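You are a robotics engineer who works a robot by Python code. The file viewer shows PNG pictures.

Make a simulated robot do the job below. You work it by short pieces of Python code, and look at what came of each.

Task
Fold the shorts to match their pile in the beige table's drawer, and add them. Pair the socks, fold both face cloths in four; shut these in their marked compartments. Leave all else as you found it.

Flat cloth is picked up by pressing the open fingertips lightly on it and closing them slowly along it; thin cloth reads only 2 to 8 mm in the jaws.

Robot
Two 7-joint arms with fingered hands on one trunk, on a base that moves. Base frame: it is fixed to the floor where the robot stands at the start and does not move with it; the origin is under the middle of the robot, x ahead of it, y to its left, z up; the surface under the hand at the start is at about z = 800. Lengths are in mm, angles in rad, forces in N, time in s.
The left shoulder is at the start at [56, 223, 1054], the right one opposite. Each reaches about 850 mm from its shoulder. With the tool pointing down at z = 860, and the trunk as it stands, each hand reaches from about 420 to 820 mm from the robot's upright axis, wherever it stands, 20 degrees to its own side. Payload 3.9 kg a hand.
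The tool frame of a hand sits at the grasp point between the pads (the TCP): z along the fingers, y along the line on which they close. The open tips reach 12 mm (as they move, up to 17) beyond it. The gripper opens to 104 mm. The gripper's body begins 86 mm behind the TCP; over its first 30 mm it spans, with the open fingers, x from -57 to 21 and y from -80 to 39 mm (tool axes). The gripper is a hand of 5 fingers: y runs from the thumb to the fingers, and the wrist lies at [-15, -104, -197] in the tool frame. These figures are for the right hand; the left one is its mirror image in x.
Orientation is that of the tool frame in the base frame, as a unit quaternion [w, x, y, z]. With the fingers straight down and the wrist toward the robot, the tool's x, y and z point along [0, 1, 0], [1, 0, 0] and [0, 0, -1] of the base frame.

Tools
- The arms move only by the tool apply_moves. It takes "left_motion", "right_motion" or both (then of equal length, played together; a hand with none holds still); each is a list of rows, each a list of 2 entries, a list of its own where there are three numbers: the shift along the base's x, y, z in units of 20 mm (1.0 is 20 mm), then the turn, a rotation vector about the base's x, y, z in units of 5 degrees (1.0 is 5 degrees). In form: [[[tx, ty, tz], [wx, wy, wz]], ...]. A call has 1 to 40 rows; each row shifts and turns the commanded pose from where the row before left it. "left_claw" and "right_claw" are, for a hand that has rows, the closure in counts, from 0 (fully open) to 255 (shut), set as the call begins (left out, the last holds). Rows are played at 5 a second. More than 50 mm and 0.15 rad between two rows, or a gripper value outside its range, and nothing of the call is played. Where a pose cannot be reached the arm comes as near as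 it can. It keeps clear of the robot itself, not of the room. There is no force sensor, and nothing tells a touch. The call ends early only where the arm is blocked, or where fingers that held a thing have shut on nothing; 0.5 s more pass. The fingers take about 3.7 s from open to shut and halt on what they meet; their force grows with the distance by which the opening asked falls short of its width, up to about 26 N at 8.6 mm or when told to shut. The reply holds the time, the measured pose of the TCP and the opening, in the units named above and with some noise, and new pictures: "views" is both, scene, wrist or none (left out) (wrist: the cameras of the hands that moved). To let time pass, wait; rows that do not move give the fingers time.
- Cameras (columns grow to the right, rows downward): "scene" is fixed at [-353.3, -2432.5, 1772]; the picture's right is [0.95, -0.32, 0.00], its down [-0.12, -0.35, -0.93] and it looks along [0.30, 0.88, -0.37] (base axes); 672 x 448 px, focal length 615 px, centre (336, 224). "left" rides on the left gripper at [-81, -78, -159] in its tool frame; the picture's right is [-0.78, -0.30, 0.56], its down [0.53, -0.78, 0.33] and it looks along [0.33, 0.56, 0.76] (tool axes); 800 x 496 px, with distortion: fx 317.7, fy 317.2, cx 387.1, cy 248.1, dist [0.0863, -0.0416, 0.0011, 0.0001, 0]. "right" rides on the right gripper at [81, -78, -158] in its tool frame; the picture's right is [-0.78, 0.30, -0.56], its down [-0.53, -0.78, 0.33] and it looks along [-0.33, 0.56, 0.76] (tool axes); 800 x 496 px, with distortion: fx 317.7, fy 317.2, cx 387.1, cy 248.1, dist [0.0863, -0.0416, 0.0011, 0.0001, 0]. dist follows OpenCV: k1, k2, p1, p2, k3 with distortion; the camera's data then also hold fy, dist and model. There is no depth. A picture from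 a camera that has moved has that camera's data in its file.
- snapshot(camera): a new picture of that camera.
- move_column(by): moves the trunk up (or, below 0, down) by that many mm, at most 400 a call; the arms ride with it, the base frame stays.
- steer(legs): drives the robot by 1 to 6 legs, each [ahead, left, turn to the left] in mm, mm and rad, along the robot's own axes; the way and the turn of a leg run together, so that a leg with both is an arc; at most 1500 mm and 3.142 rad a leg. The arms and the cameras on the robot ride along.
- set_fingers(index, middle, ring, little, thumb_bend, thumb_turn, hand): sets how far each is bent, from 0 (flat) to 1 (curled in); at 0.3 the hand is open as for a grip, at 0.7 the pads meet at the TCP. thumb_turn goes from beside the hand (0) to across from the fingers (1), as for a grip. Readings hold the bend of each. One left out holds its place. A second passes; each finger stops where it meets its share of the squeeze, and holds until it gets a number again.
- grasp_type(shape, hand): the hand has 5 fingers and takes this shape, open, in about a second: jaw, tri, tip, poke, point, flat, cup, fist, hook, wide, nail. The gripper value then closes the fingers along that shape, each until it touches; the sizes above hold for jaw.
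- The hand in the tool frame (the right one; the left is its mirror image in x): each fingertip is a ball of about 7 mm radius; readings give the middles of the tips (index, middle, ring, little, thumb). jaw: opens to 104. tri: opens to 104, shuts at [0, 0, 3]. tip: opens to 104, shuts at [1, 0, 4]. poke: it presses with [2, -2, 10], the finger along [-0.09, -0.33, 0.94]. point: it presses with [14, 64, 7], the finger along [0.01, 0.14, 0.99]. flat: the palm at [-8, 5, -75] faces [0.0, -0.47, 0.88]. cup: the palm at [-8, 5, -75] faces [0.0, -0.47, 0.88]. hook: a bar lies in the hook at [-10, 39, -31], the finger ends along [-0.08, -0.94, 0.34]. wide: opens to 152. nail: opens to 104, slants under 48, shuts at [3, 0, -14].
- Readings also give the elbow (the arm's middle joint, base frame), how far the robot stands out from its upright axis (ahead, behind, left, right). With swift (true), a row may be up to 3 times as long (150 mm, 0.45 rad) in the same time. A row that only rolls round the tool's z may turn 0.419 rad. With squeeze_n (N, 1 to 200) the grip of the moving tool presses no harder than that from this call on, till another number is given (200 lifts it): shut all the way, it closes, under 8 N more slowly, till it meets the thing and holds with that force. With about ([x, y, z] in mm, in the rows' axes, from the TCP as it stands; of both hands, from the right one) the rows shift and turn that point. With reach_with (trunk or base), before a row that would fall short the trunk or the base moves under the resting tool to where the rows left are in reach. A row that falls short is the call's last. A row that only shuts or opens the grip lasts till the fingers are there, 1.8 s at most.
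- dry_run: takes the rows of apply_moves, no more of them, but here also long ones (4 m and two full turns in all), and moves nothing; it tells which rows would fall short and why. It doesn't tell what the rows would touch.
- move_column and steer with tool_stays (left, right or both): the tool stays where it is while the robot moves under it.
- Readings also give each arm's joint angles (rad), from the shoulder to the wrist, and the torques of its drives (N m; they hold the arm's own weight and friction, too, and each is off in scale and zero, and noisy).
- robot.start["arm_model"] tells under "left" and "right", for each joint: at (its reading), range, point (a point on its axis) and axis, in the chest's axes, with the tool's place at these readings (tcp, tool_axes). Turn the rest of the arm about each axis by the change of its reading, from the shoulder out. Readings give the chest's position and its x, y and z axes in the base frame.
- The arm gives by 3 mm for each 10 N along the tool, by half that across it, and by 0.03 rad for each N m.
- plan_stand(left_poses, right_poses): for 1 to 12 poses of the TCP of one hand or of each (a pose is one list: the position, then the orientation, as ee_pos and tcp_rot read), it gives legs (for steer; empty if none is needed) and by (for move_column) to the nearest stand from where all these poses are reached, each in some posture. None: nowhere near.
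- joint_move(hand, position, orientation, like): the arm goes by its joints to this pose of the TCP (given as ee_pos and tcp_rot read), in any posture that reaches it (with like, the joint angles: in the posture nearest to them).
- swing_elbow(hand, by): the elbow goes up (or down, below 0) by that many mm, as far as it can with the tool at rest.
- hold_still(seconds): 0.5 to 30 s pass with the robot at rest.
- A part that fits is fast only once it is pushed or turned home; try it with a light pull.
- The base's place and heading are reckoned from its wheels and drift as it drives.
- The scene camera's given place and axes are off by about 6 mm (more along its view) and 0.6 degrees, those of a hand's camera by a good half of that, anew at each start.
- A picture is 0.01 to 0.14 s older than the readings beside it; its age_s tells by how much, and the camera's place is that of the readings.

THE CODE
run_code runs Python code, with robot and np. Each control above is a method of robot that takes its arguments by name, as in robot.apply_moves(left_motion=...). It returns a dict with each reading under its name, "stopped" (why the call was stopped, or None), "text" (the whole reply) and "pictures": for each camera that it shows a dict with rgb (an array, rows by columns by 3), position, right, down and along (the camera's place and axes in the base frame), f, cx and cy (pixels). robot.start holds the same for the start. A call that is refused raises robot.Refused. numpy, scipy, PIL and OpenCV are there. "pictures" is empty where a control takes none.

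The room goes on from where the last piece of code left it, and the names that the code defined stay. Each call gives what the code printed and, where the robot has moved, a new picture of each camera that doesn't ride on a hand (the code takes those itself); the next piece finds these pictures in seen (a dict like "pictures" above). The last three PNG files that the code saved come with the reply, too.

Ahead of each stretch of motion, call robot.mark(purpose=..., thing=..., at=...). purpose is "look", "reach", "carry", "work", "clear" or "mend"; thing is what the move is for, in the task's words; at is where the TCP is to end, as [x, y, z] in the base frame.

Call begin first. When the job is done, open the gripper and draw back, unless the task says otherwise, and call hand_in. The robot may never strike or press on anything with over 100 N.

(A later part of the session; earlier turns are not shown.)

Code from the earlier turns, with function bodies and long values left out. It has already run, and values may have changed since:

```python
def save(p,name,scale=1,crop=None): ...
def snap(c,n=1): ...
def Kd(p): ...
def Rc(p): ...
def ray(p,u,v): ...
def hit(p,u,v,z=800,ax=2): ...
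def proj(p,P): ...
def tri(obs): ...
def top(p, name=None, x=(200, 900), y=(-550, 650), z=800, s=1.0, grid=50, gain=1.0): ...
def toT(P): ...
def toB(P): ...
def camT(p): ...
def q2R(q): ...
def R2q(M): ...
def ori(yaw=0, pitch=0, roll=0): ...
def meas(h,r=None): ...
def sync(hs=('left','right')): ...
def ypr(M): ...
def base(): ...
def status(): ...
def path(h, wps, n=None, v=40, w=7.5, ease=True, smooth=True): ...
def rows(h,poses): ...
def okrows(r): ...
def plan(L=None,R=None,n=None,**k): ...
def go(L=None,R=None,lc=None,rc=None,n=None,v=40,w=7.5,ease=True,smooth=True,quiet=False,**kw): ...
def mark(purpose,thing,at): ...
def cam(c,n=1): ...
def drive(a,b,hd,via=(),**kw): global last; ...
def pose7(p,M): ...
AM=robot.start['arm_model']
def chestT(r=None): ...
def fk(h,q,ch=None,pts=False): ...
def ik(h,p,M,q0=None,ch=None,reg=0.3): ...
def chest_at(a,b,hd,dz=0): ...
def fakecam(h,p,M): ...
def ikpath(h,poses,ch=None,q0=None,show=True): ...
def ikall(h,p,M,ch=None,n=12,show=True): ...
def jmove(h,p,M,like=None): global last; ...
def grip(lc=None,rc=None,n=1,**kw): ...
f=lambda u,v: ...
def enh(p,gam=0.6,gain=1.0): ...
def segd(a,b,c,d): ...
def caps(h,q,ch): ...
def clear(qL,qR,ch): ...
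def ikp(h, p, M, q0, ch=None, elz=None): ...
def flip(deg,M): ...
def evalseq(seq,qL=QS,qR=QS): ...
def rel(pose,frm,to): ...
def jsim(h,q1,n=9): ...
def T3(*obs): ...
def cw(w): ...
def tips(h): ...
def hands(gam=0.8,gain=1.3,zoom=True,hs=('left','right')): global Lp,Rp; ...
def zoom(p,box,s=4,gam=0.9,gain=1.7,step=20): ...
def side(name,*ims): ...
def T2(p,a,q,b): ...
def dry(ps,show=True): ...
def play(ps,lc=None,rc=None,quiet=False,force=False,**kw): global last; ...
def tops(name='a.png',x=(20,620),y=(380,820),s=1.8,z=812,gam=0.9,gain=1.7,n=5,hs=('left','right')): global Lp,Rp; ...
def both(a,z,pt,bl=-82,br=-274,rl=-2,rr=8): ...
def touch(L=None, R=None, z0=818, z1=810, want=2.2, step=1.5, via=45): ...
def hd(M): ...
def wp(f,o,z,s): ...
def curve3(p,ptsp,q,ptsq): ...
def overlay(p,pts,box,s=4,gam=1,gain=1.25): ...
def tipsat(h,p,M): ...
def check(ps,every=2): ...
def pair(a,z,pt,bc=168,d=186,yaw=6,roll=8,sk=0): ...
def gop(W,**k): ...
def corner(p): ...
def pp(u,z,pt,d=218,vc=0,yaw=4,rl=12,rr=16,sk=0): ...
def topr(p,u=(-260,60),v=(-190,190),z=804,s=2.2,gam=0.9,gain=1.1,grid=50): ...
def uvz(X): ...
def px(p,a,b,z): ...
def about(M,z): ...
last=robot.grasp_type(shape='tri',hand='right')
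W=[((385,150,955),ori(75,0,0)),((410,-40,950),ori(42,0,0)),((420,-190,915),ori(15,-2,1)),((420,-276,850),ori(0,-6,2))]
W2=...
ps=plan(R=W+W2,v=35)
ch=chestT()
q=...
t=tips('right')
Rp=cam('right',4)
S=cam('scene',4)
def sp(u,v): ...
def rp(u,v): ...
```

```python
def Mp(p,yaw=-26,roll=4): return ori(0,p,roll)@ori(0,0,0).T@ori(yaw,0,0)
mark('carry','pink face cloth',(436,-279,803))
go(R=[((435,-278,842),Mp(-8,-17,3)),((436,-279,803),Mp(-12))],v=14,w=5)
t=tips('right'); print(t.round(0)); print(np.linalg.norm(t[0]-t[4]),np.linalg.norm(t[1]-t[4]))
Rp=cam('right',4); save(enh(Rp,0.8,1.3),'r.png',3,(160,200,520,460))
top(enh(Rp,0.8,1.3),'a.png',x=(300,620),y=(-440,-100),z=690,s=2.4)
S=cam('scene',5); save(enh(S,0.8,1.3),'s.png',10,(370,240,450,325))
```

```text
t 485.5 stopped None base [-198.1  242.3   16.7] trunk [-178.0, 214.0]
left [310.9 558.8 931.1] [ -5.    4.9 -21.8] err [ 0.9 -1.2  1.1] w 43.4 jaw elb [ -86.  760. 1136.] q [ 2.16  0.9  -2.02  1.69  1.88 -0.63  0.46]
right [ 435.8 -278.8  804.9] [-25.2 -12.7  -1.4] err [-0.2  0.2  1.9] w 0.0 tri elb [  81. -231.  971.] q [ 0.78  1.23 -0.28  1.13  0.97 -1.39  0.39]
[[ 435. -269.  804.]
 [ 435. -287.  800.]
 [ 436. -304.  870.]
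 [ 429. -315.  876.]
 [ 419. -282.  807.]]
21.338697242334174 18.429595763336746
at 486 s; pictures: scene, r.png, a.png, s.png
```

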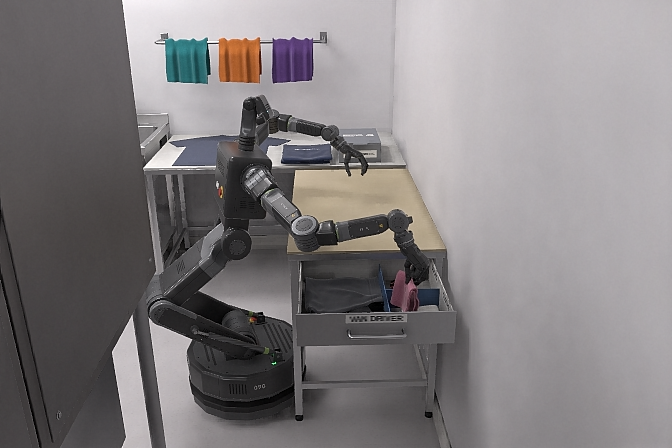

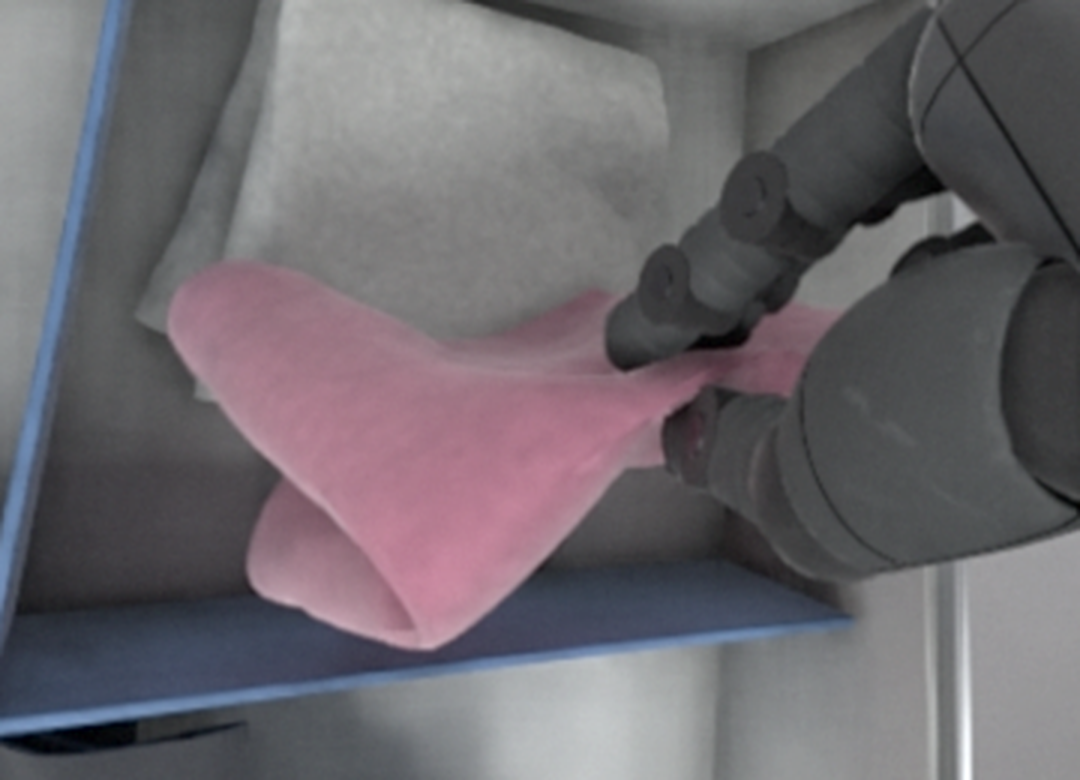

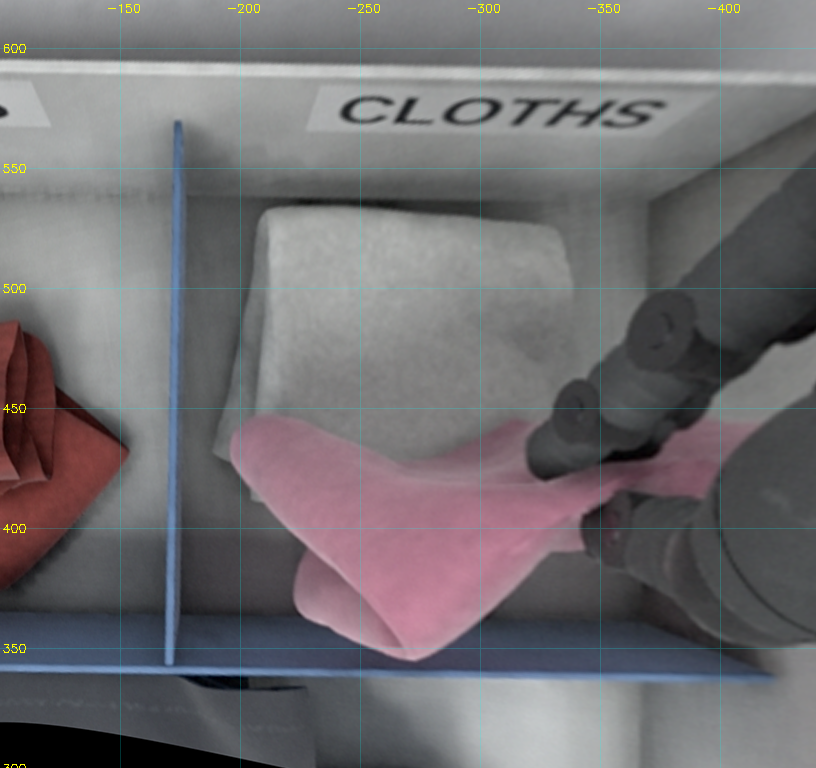

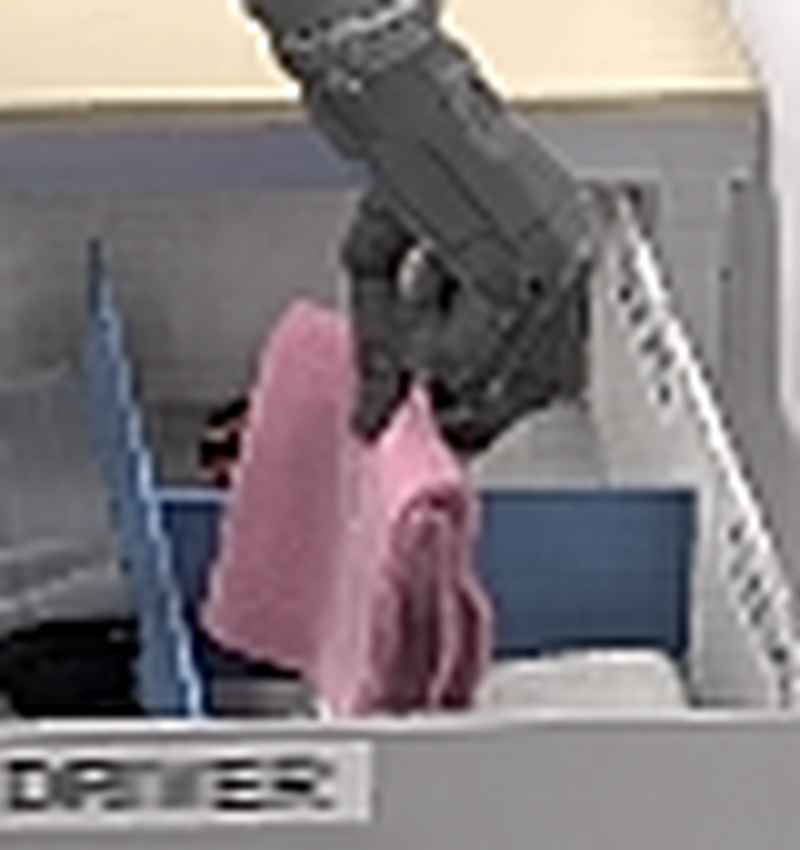

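```python
mark('carry','pink face cloth',(492,-283,720))
go(R=[((411,-283,790),Mp(-13)),((408,-283,776),Mp(-14)),((427,-283,769),Mp(-15)),((446,-283,756),Mp(-15))],v=10,w=5)
t=tips('right'); print(t.round(0)); print(np.linalg.norm(t[0]-t[4]),np.linalg.norm(t[1]-t[4]))
Rp=cam('right',4); save(enh(Rp,0.8,1.4),'r.png',2.6,(140,170,560,490))
top(enh(Rp,0.8,1.4),'a.png',x=(300,620),y=(-440,-100),z=672,s=2.4)
S=cam('scene',5); save(enh(S,0.8,1.3),'s.png',10,(370,240,450,325))
```

```text
t 488.6 stopped None base [-198.1  242.3   16.7] trunk [-178.0, 214.0]
left [310.8 558.9 931.1] [ -5.    4.9 -21.8] err [ 0.8 -1.1  1.1] w 43.4 jaw elb [ -86.  760. 1136.] q [ 2.16  0.9  -2.02  1.69  1.88 -0.63  0.46]
right [ 445.9 -281.9  757.7] [-24.8 -15.2  -2.8] err [-0.1  1.1  1.7] w 0.0 tri elb [ 101. -210.  952.] q [ 0.85  1.12 -0.33  0.97  0.9  -1.34  0.31]
[[ 445. -272.  756.]
 [ 445. -290.  753.]
 [ 449. -307.  823.]
 [ 443. -318.  829.]
 [ 429. -285.  760.]]
21.338697242334177 18.429595763336764
at 489 s; pictures: scene, r.png, a.png, s.png
```

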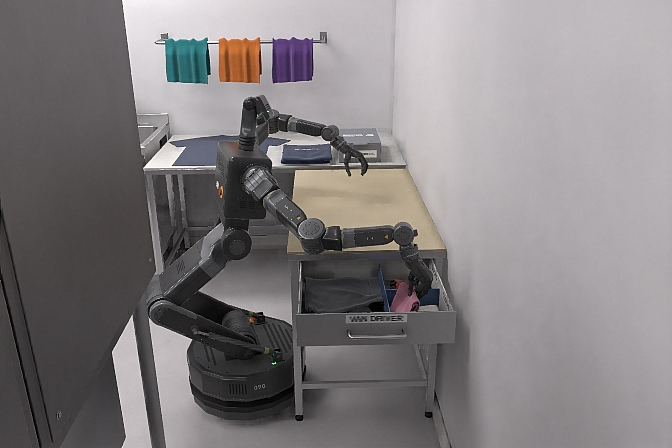

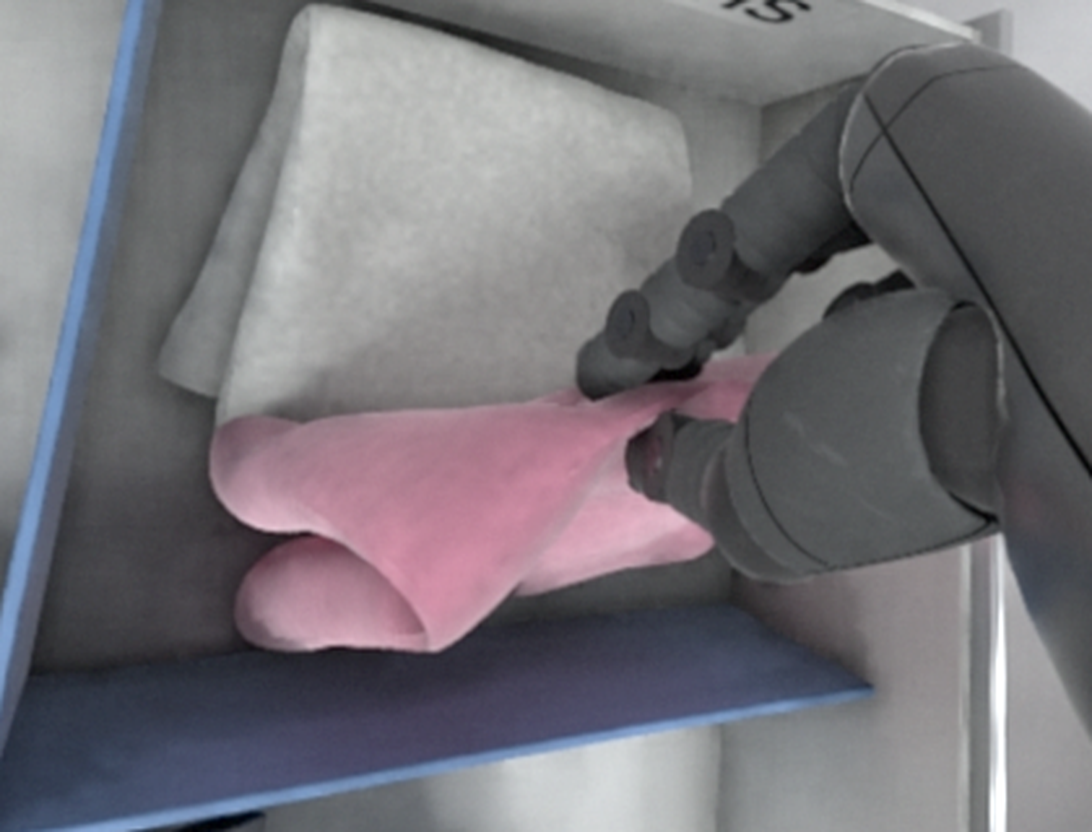

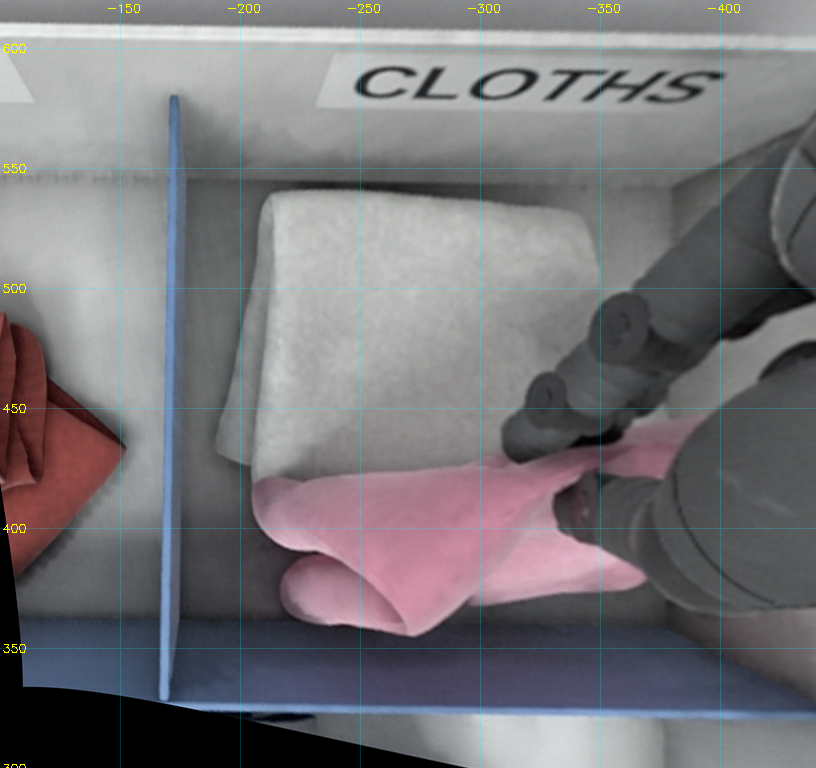

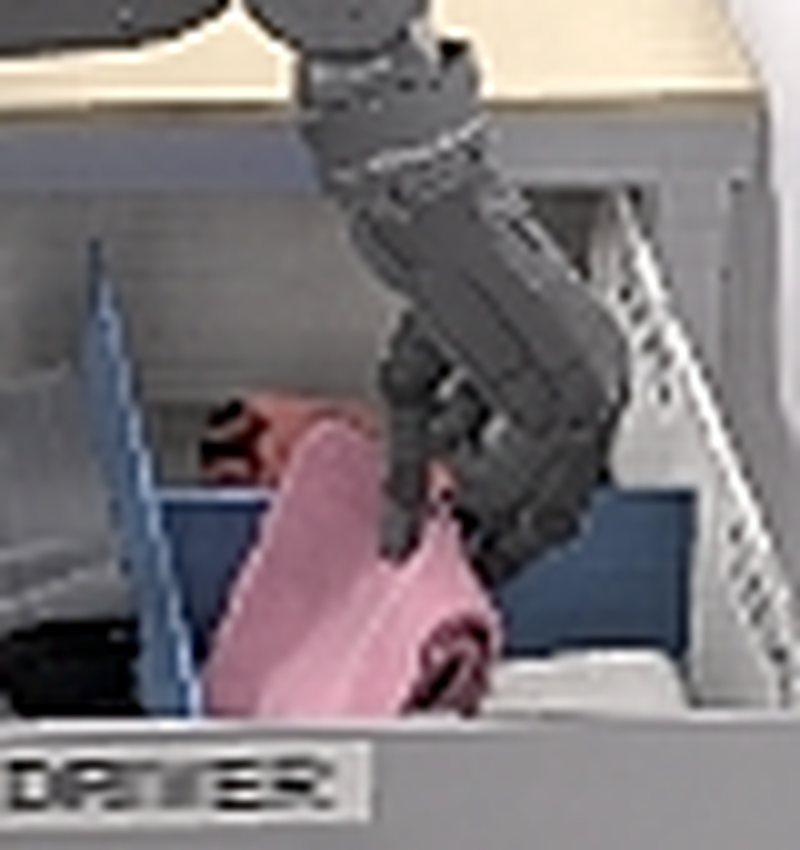

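```python
go(R=[((468,-282,742),Mp(-12)),((484,-282,728),Mp(-7)),((495,-282,718),Mp(-2))],v=9,w=4)
t=tips('right'); print(t.round(0)); print(np.linalg.norm(t[0]-t[4]),np.linalg.norm(t[1]-t[4]))
Rp=cam('right',4); save(enh(Rp,0.8,1.4),'r.png',2.6,(140,170,560,496))
top(enh(Rp,0.8,1.4),'a.png',x=(300,620),y=(-440,-100),z=680,s=2.4)
S=cam('scene',5); save(enh(S,0.8,1.3),'s.png',10,(380,240,460,325))
```

```text
t 490.9 stopped None base [-198.1  242.3   16.7] trunk [-178.0, 214.0]
left [310.9 558.9 931.1] [ -5.    4.8 -21.9] err [ 0.9 -1.1  1.1] w 43.4 jaw elb [ -86.  760. 1136.] q [ 2.16  0.9  -2.02  1.69  1.88 -0.63  0.46]
right [ 495.1 -281.6  719.7] [-25.8  -3.5   2.6] err [0.1 0.4 1.7] w 0.0 tri elb [ 104. -196.  928.] q [ 0.79  1.04 -0.29  0.88  0.85 -1.02  0.34]
[[ 495. -272.  718.]
 [ 496. -291.  713.]
 [ 483. -306.  784.]
 [ 476. -318.  789.]
 [ 479. -286.  718.]]
21.2332286758279 18.7731190802168
at 491 s; pictures: scene, r.png, a.png, s.png
```

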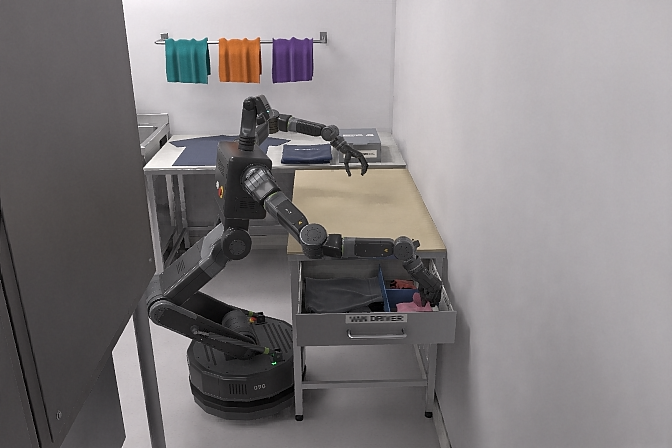

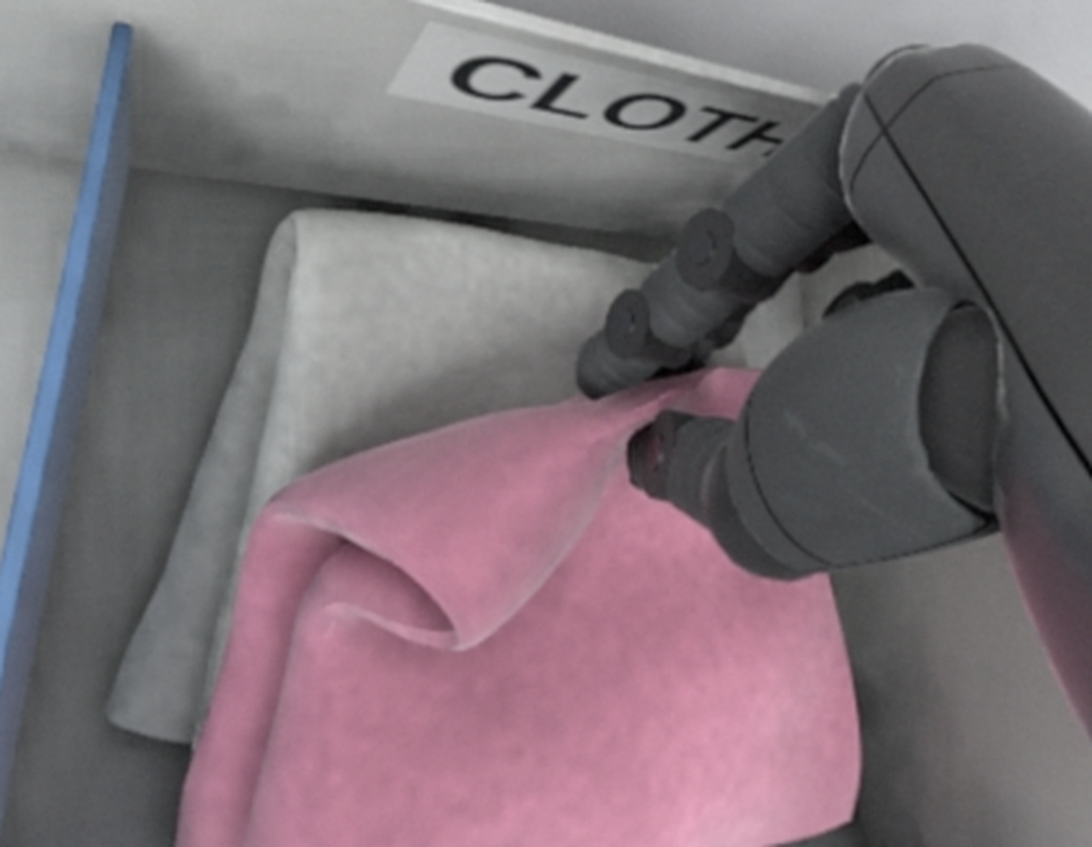

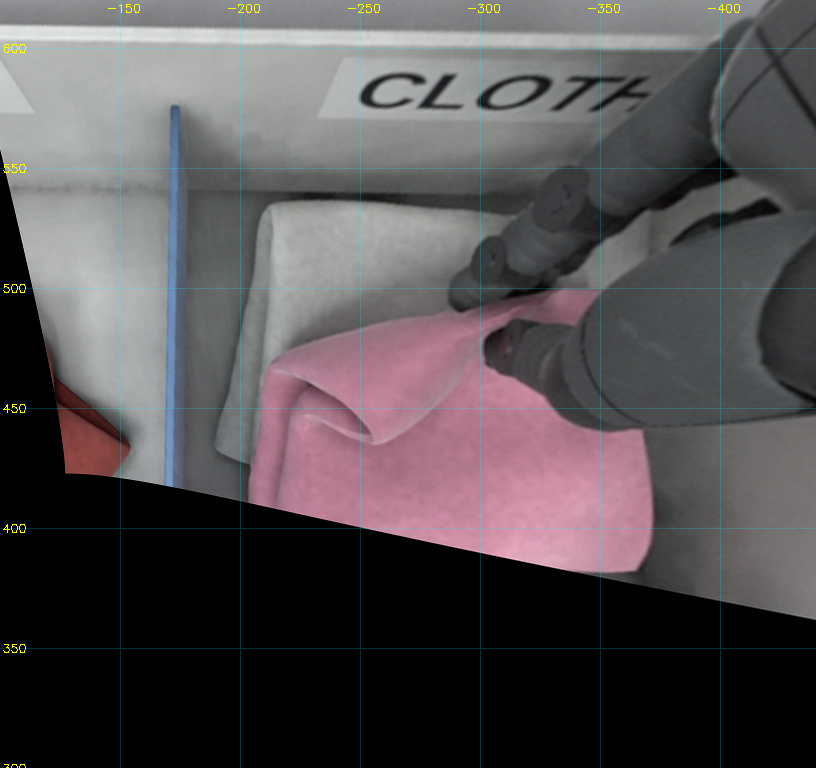

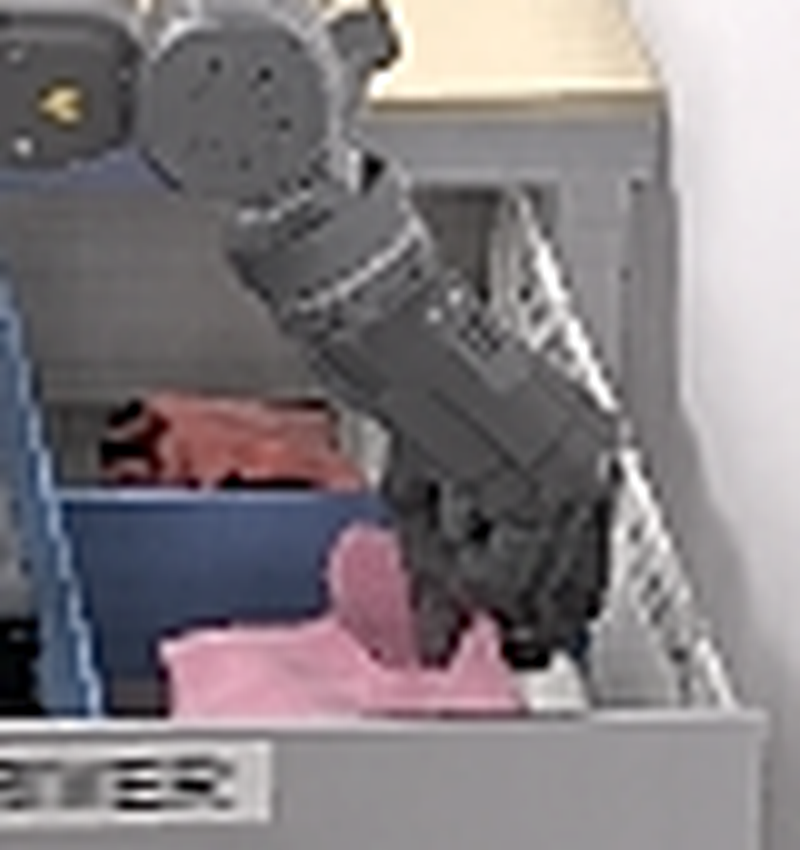

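```python
print([proj(S,np.array([[544,b,752.]])).round(1) for b in (-200,-290,-380)], proj(S,np.array([meas('right')[0]])))
go(R=[((499,-280,721),Mp(-11,-42,4))],v=9,w=4)
t=tips('right'); print(t.round(0)); print(np.linalg.norm(t[0]-t[4]),np.linalg.norm(t[1]-t[4]))
Rp=cam('right',4); save(enh(Rp,0.8,1.4),'r.png',2.6,(140,170,560,496))
top(enh(Rp,0.8,1.4),'a.png',x=(300,620),y=(-440,-100),z=680,s=2.4)
S=cam('scene',5); save(enh(S,0.8,1.3),'s.png',10,(380,240,460,325))
```

```text
[array([[438.5, 284.1]]), array([[443.7, 296.2]]), array([[449.2, 309.4]])] [[428.55798522 303.61400953]]
t 492.9 stopped None base [-198.1  242.3   16.7] trunk [-178.0, 214.0]
left [310.8 558.8 931.1] [ -5.    4.9 -21.8] err [ 0.8 -1.2  1.1] w 43.4 jaw elb [ -86.  761. 1136.] q [ 2.16  0.9  -2.02  1.69  1.88 -0.63  0.46]
right [ 498.6 -280.5  722.5] [-40.8 -10.8  -4.5] err [-0.4 -0.5  1.5] w 0.0 tri elb [ 157. -153.  946.] q [ 1.1   0.91 -0.44  0.63  0.58 -1.22  0.52]
[[ 500. -271.  721.]
 [ 495. -288.  718.]
 [ 492. -301.  789.]
 [ 483. -309.  796.]
 [ 482. -281.  724.]]
20.837706207737916 16.477257053284085
at 493 s; pictures: scene, r.png, a.png, s.png
```

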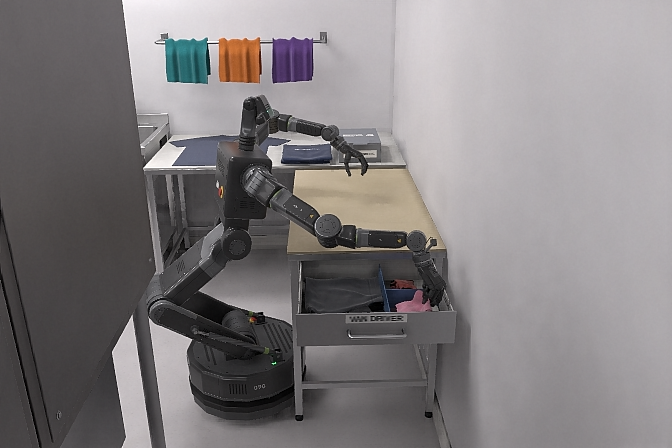

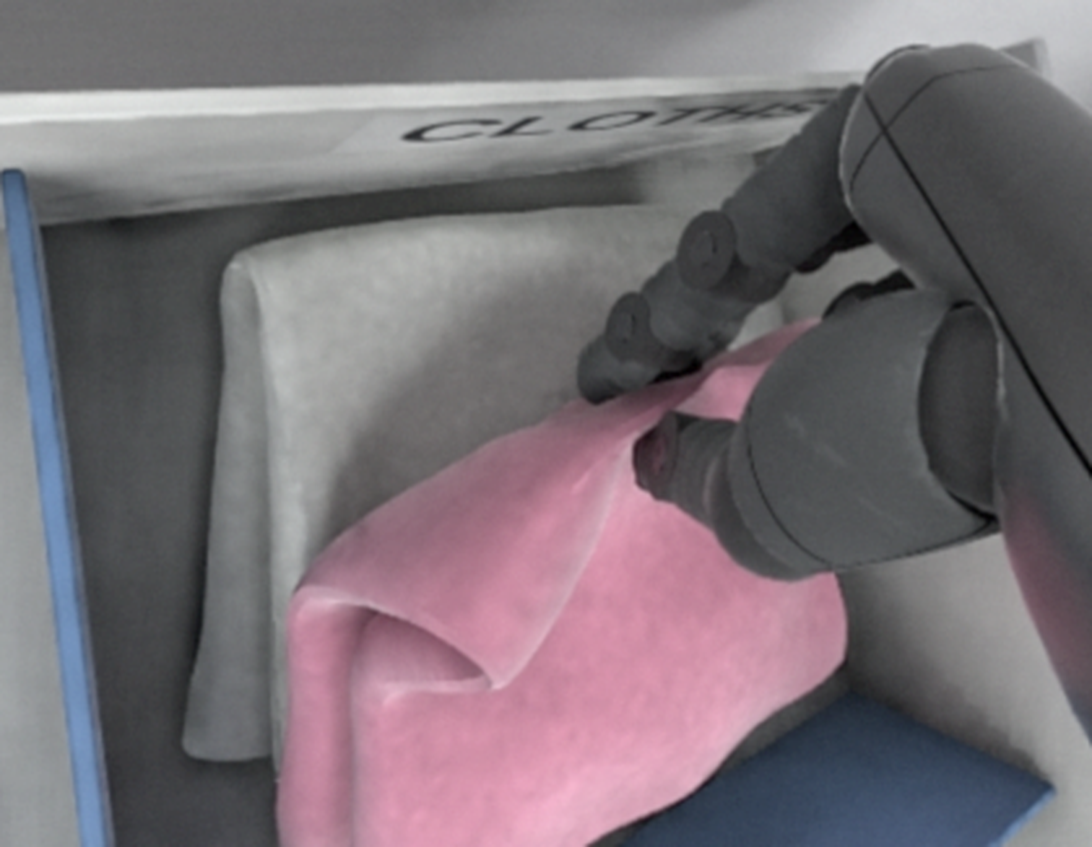

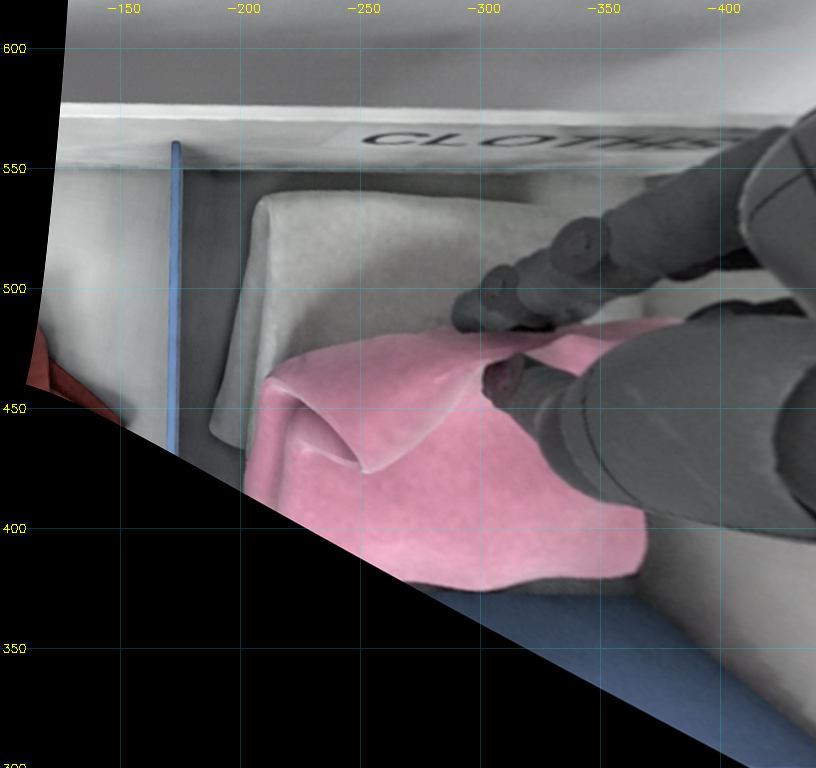

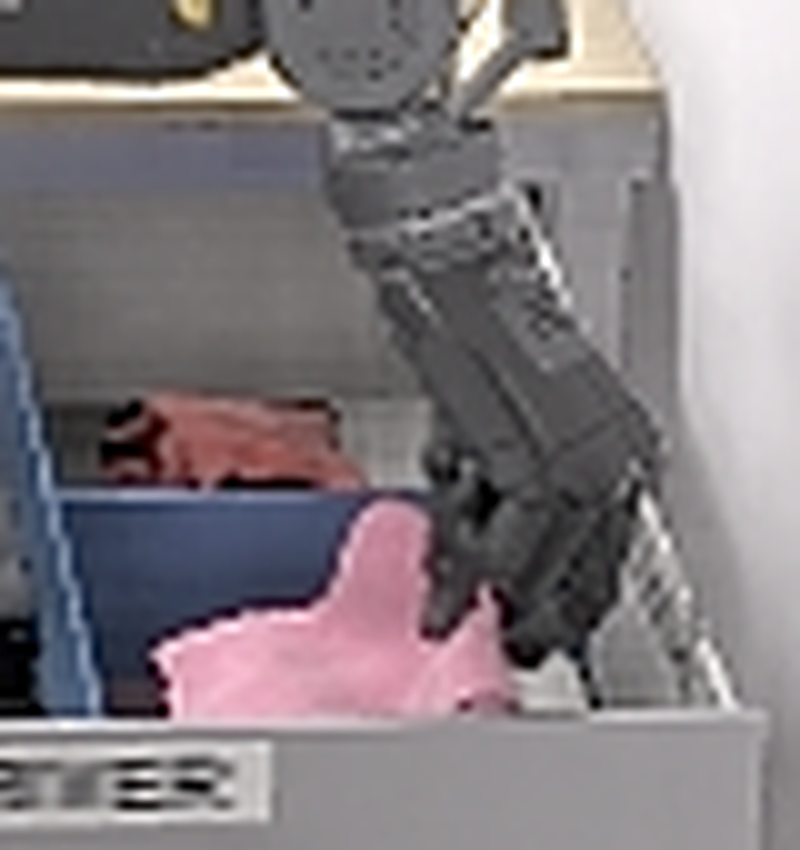

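```python
mark('clear','pink face cloth',(478,-285,800))
go(R=[((499,-280,723),Mp(-10,-42,4))],rc=cw(34),n=4,quiet=True)
print(tips('right').round(0))
go(R=[((500,-280,760),Mp(-8,-42,4)),((478,-285,800),Mp(-5,-30,2))],v=12,w=4)
Rp=cam('right',4); save(enh(Rp,0.8,1.4),'r.png',2.6,(140,170,560,496))
top(enh(Rp,0.8,1.4),'a.png',x=(300,620),y=(-440,-100),z=685,s=2.4)
S=cam('scene',5); save(enh(S,0.8,1.3),'s.png',10,(380,240,460,325))
```

```text
[[ 522. -289.  716.]
 [ 510. -302.  717.]
 [ 487. -298.  782.]
 [ 480. -308.  789.]
 [ 479. -264.  726.]]
t 496.5 stopped None base [-198.1  242.3   16.7] trunk [-178.0, 214.0]
left [311.1 559.1 931. ] [ -5.    4.8 -21.9] err [ 1.1 -0.9  1. ] w 43.4 jaw elb [ -86.  760. 1135.] q [ 2.16  0.9  -2.02  1.69  1.88 -0.63  0.46]
right [ 477.9 -284.7  801.4] [-29.4  -5.4  -0.8] err [-0.1  0.3  1.4] w 34.6 tri elb [  99. -215.  960.] q [ 0.87  1.15 -0.32  1.06  0.82 -1.27  0.46]
at 497 s; pictures: scene, r.png, a.png, s.png
```

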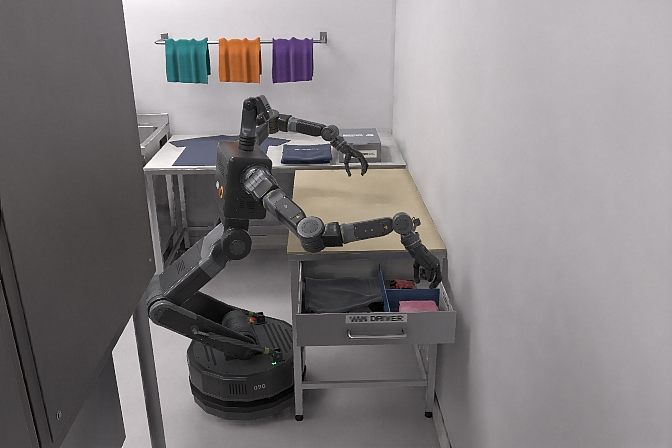

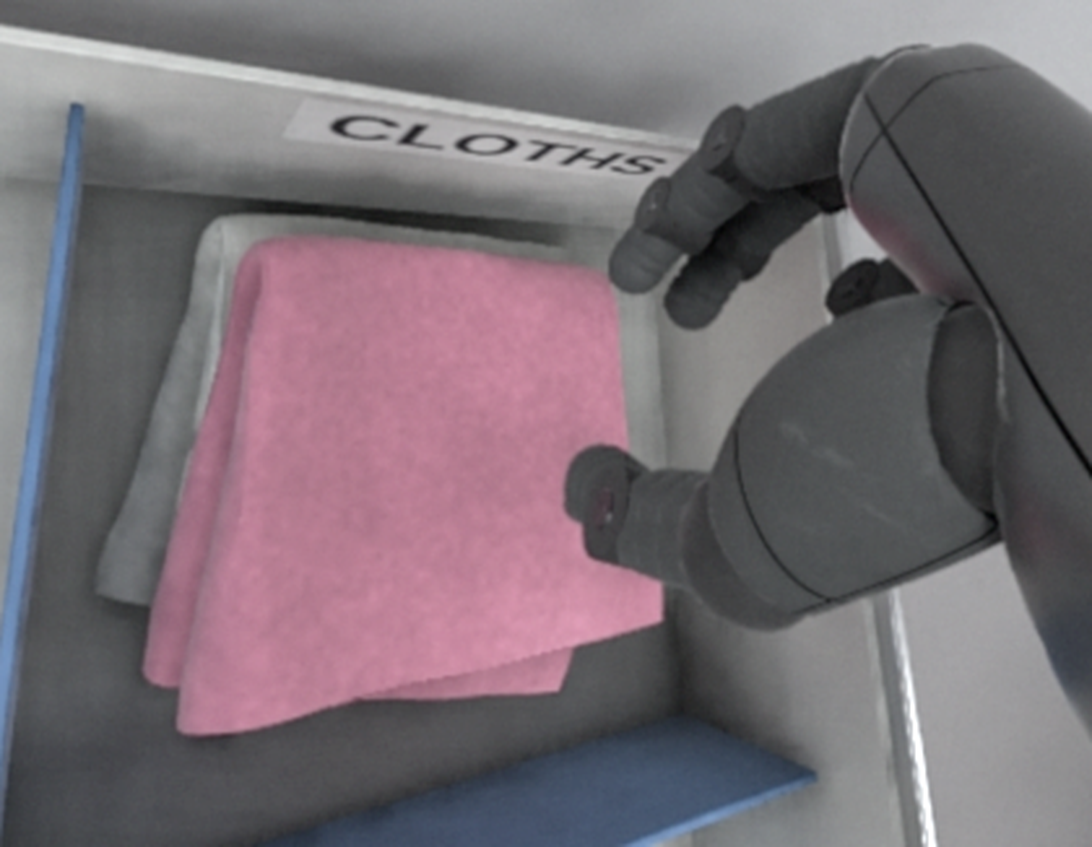

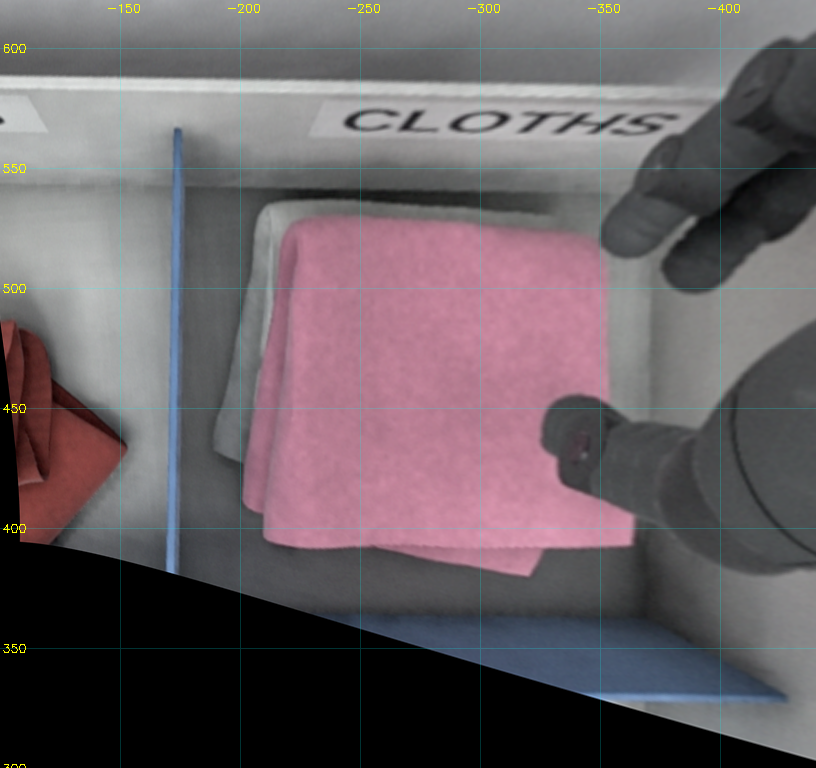

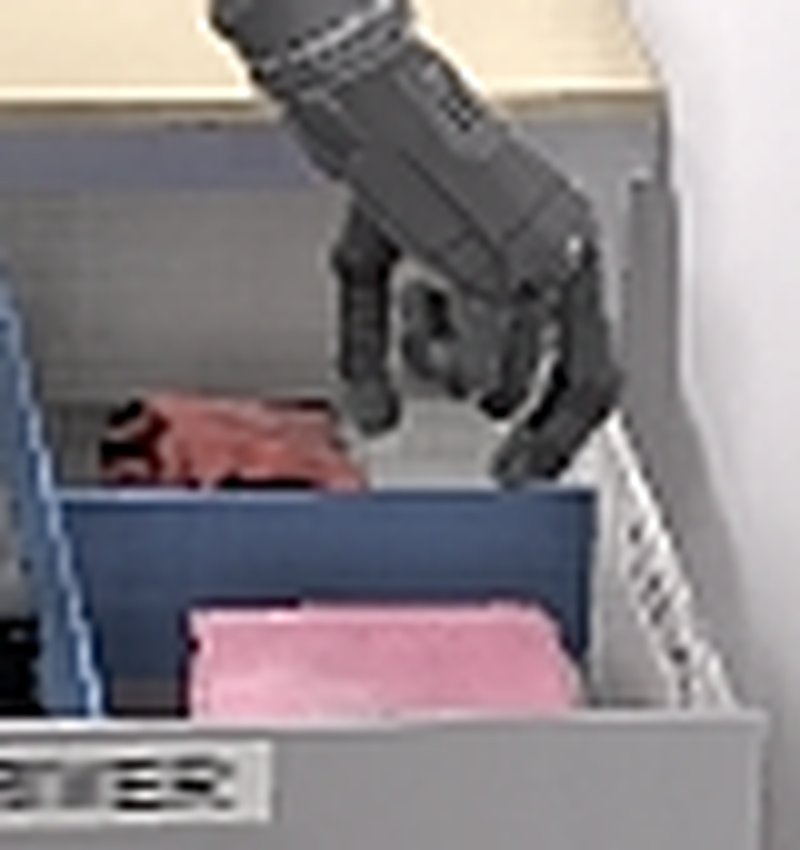

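```python
def Mr(roll,yaw): return ori(0,0,roll)@ori(0,0,0).T@ori(yaw,0,0)
print(Mr(30,-10).round(2))
# pink top height from two views
Wa=[((390,-375,835),Mr(10,-25)),((255,-455,815),Mr(22,-15)),((165,-462,760),Mr(28,-10))]
Wb=[((160,-450,728),Mr(29,-10)),((160,-425,722),Mr(30,-10)),((160,-230,722),Mr(40,4)),((160,-27,722),Mr(50,18))]
ps=plan(R=Wa+Wb,v=35)
q=np.array(last['right_joint angles']); ch=chestT()
for i,(p,M) in enumerate(ps['right']):
    q,e=ik('right',p,M,q,ch,reg=2)
    a,b,J=fk('right',q,ch,True)
    if i%2==0 or i==len(ps['right'])-1: print(np.round(p),round(e,1),'elb',np.round(J[3]),'wr',np.round(J[5]),q.round(2))
print(dry(ps))
Rp=cam('right',5); save(enh(Rp,0.8,1.4),'r.png',1.8)
S=cam('scene',6); save(enh(S,0.8,1.3),'s.png',6,(280,235,470,360))
```

```text
[[ 0.17  0.98  0.  ]
 [ 0.85 -0.15  0.5 ]
 [ 0.49 -0.09 -0.87]]
[ 466. -300.  808.] 0.0 elb [  88. -224.  966.] wr [ 383. -273. 1014.] [ 0.82  1.2  -0.28  1.05  0.89 -1.24  0.42]
[ 421. -349.  830.] 0.1 elb [  38. -257.  991.] wr [ 326. -341. 1033.] [ 0.39  1.35  0.08  1.08  1.18 -1.16  0.28]
[ 369. -392.  834.] 0.0 elb [  12. -258.  960.] wr [ 267. -406. 1033.] [ 0.09  1.25  0.65  1.02  1.18 -1.29  0.  ]
[ 310. -434.  827.] 0.0 elb [  -1. -260.  955.] wr [ 205. -473. 1020.] [ 0.01  1.22  0.93  0.84  1.22 -1.41 -0.3 ]
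[ 249. -456.  813.] 0.0 elb [ -14. -265.  958.] wr [ 144. -520. 1000.] [-0.09  1.21  1.17  0.67  1.25 -1.54 -0.55]
[ 180. -461.  780.] 0.0 elb [ -43. -265.  942.] wr [  75. -543.  959.] [-0.25  1.13  1.41  0.61  1.26 -1.63 -0.72]
[ 160. -447.  726.] 0.0 elb [ -50. -256.  919.] wr [  54. -540.  900.] [-0.22  1.06  1.38  0.56  1.27 -1.62 -0.82]
[ 160. -377.  722.] 0.0 elb [ -88. -219.  854.] wr [  54. -485.  886.] [-0.21  0.8   1.39  1.02  1.31 -1.71 -0.62]
[ 160. -308.  722.] 0.0 elb [-106. -183.  815.] wr [  54. -433.  874.] [-0.19  0.63  1.36  1.3   1.37 -1.77 -0.51]
[ 160. -238.  722.] 0.0 elb [-119. -144.  785.] wr [  56. -380.  860.] [-0.16  0.48  1.32  1.52  1.42 -1.8  -0.44]
[ 160. -169.  722.] 0.0 elb [-129. -102.  761.] wr [  58. -325.  846.] [-0.13  0.33  1.28  1.71  1.46 -1.8  -0.39]
[ 160. -100.  722.] 0.0 elb [-138.  -56.  745.] wr [  61. -268.  830.] [-0.1   0.18  1.21  1.86  1.48 -1.79 -0.38]
[160. -39. 722.] 0.0 elb [-145.  -14.  736.] wr [  64. -218.  816.] [-0.09  0.05  1.14  1.97  1.48 -1.77 -0.39]
[160. -27. 722.] 0.0 elb [-146.   -5.  735.] wr [  65. -208.  813.] [-0.08  0.03  1.13  1.99  1.48 -1.76 -0.39]
True
at 497 s; pictures: scene, r.png, s.png
```

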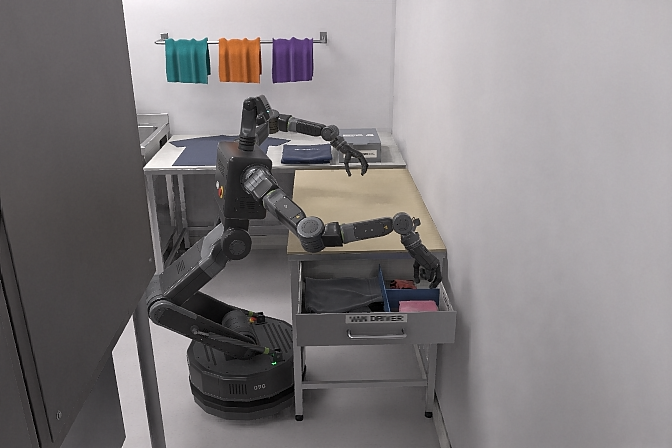

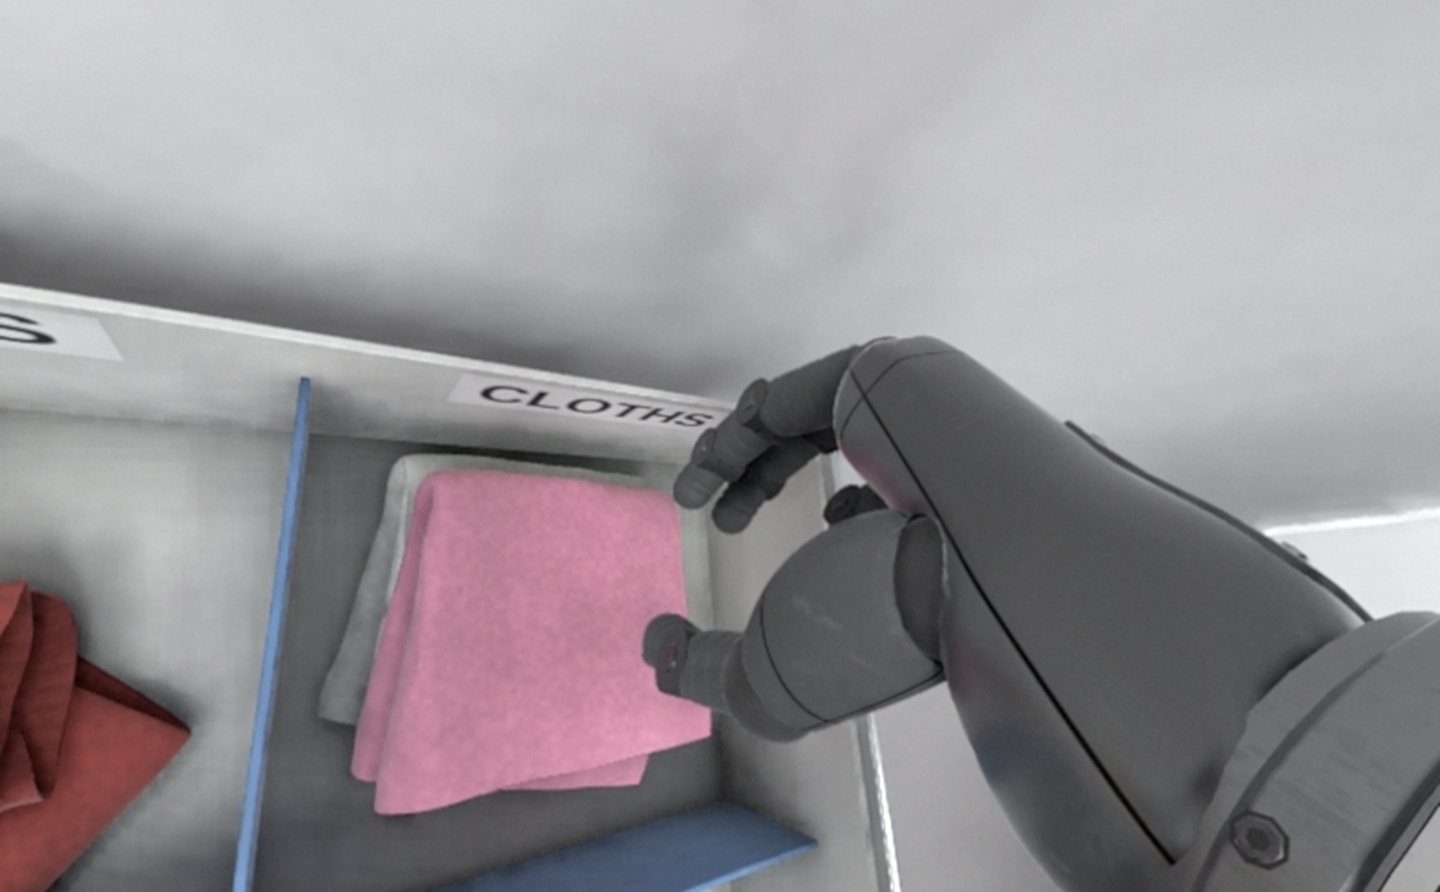

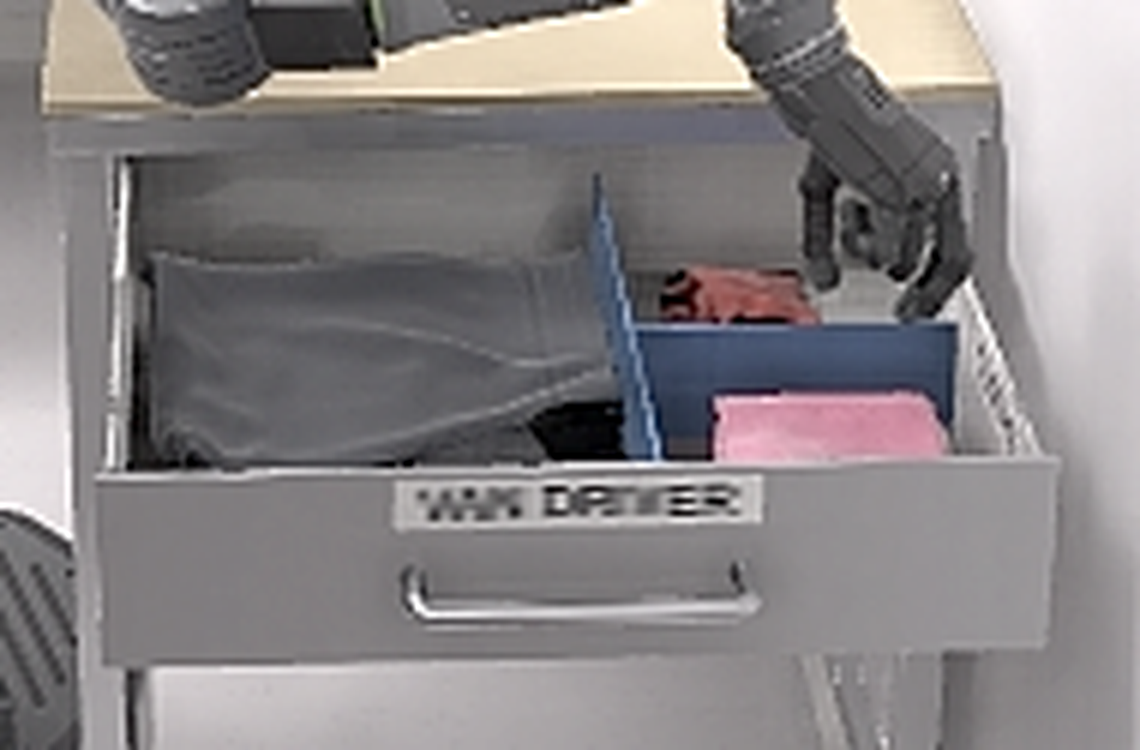

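```python
mark('reach','drawer',(160,-450,728))
go(R=Wa+[((160,-452,732),Mr(29,-10))],rc=240,v=35)
print(tips('right').round(0))
Rp=cam('right',5); save(enh(Rp,0.8,1.4),'r.png',1.8)
S=cam('scene',6); save(enh(S,0.8,1.3),'s.png',5,(240,200,470,370))
```

```text
t 500.1 stopped None base [-198.1  242.3   16.7] trunk [-178.0, 214.0]
left [310.2 558.6 931.6] [ -5.    4.9 -21.7] err [ 0.2 -1.4  1.6] w 43.4 jaw elb [ -86.  760. 1135.] q [ 2.16  0.9  -2.02  1.69  1.88 -0.63  0.45]
right [ 159.5 -451.9  733.6] [-11.1  -5.2  28.6] err [-0.5  0.1  1.6] w 6.0 tri elb [ -57. -262.  928.] q [-0.3   1.08  1.34  0.55  1.38 -1.6  -0.82]
[[ 172. -444.  734.]
 [ 168. -459.  725.]
 [ 148. -499.  771.]
 [ 146. -513.  771.]
 [ 149. -449.  732.]]
at 500 s; pictures: scene, r.png, s.png
```

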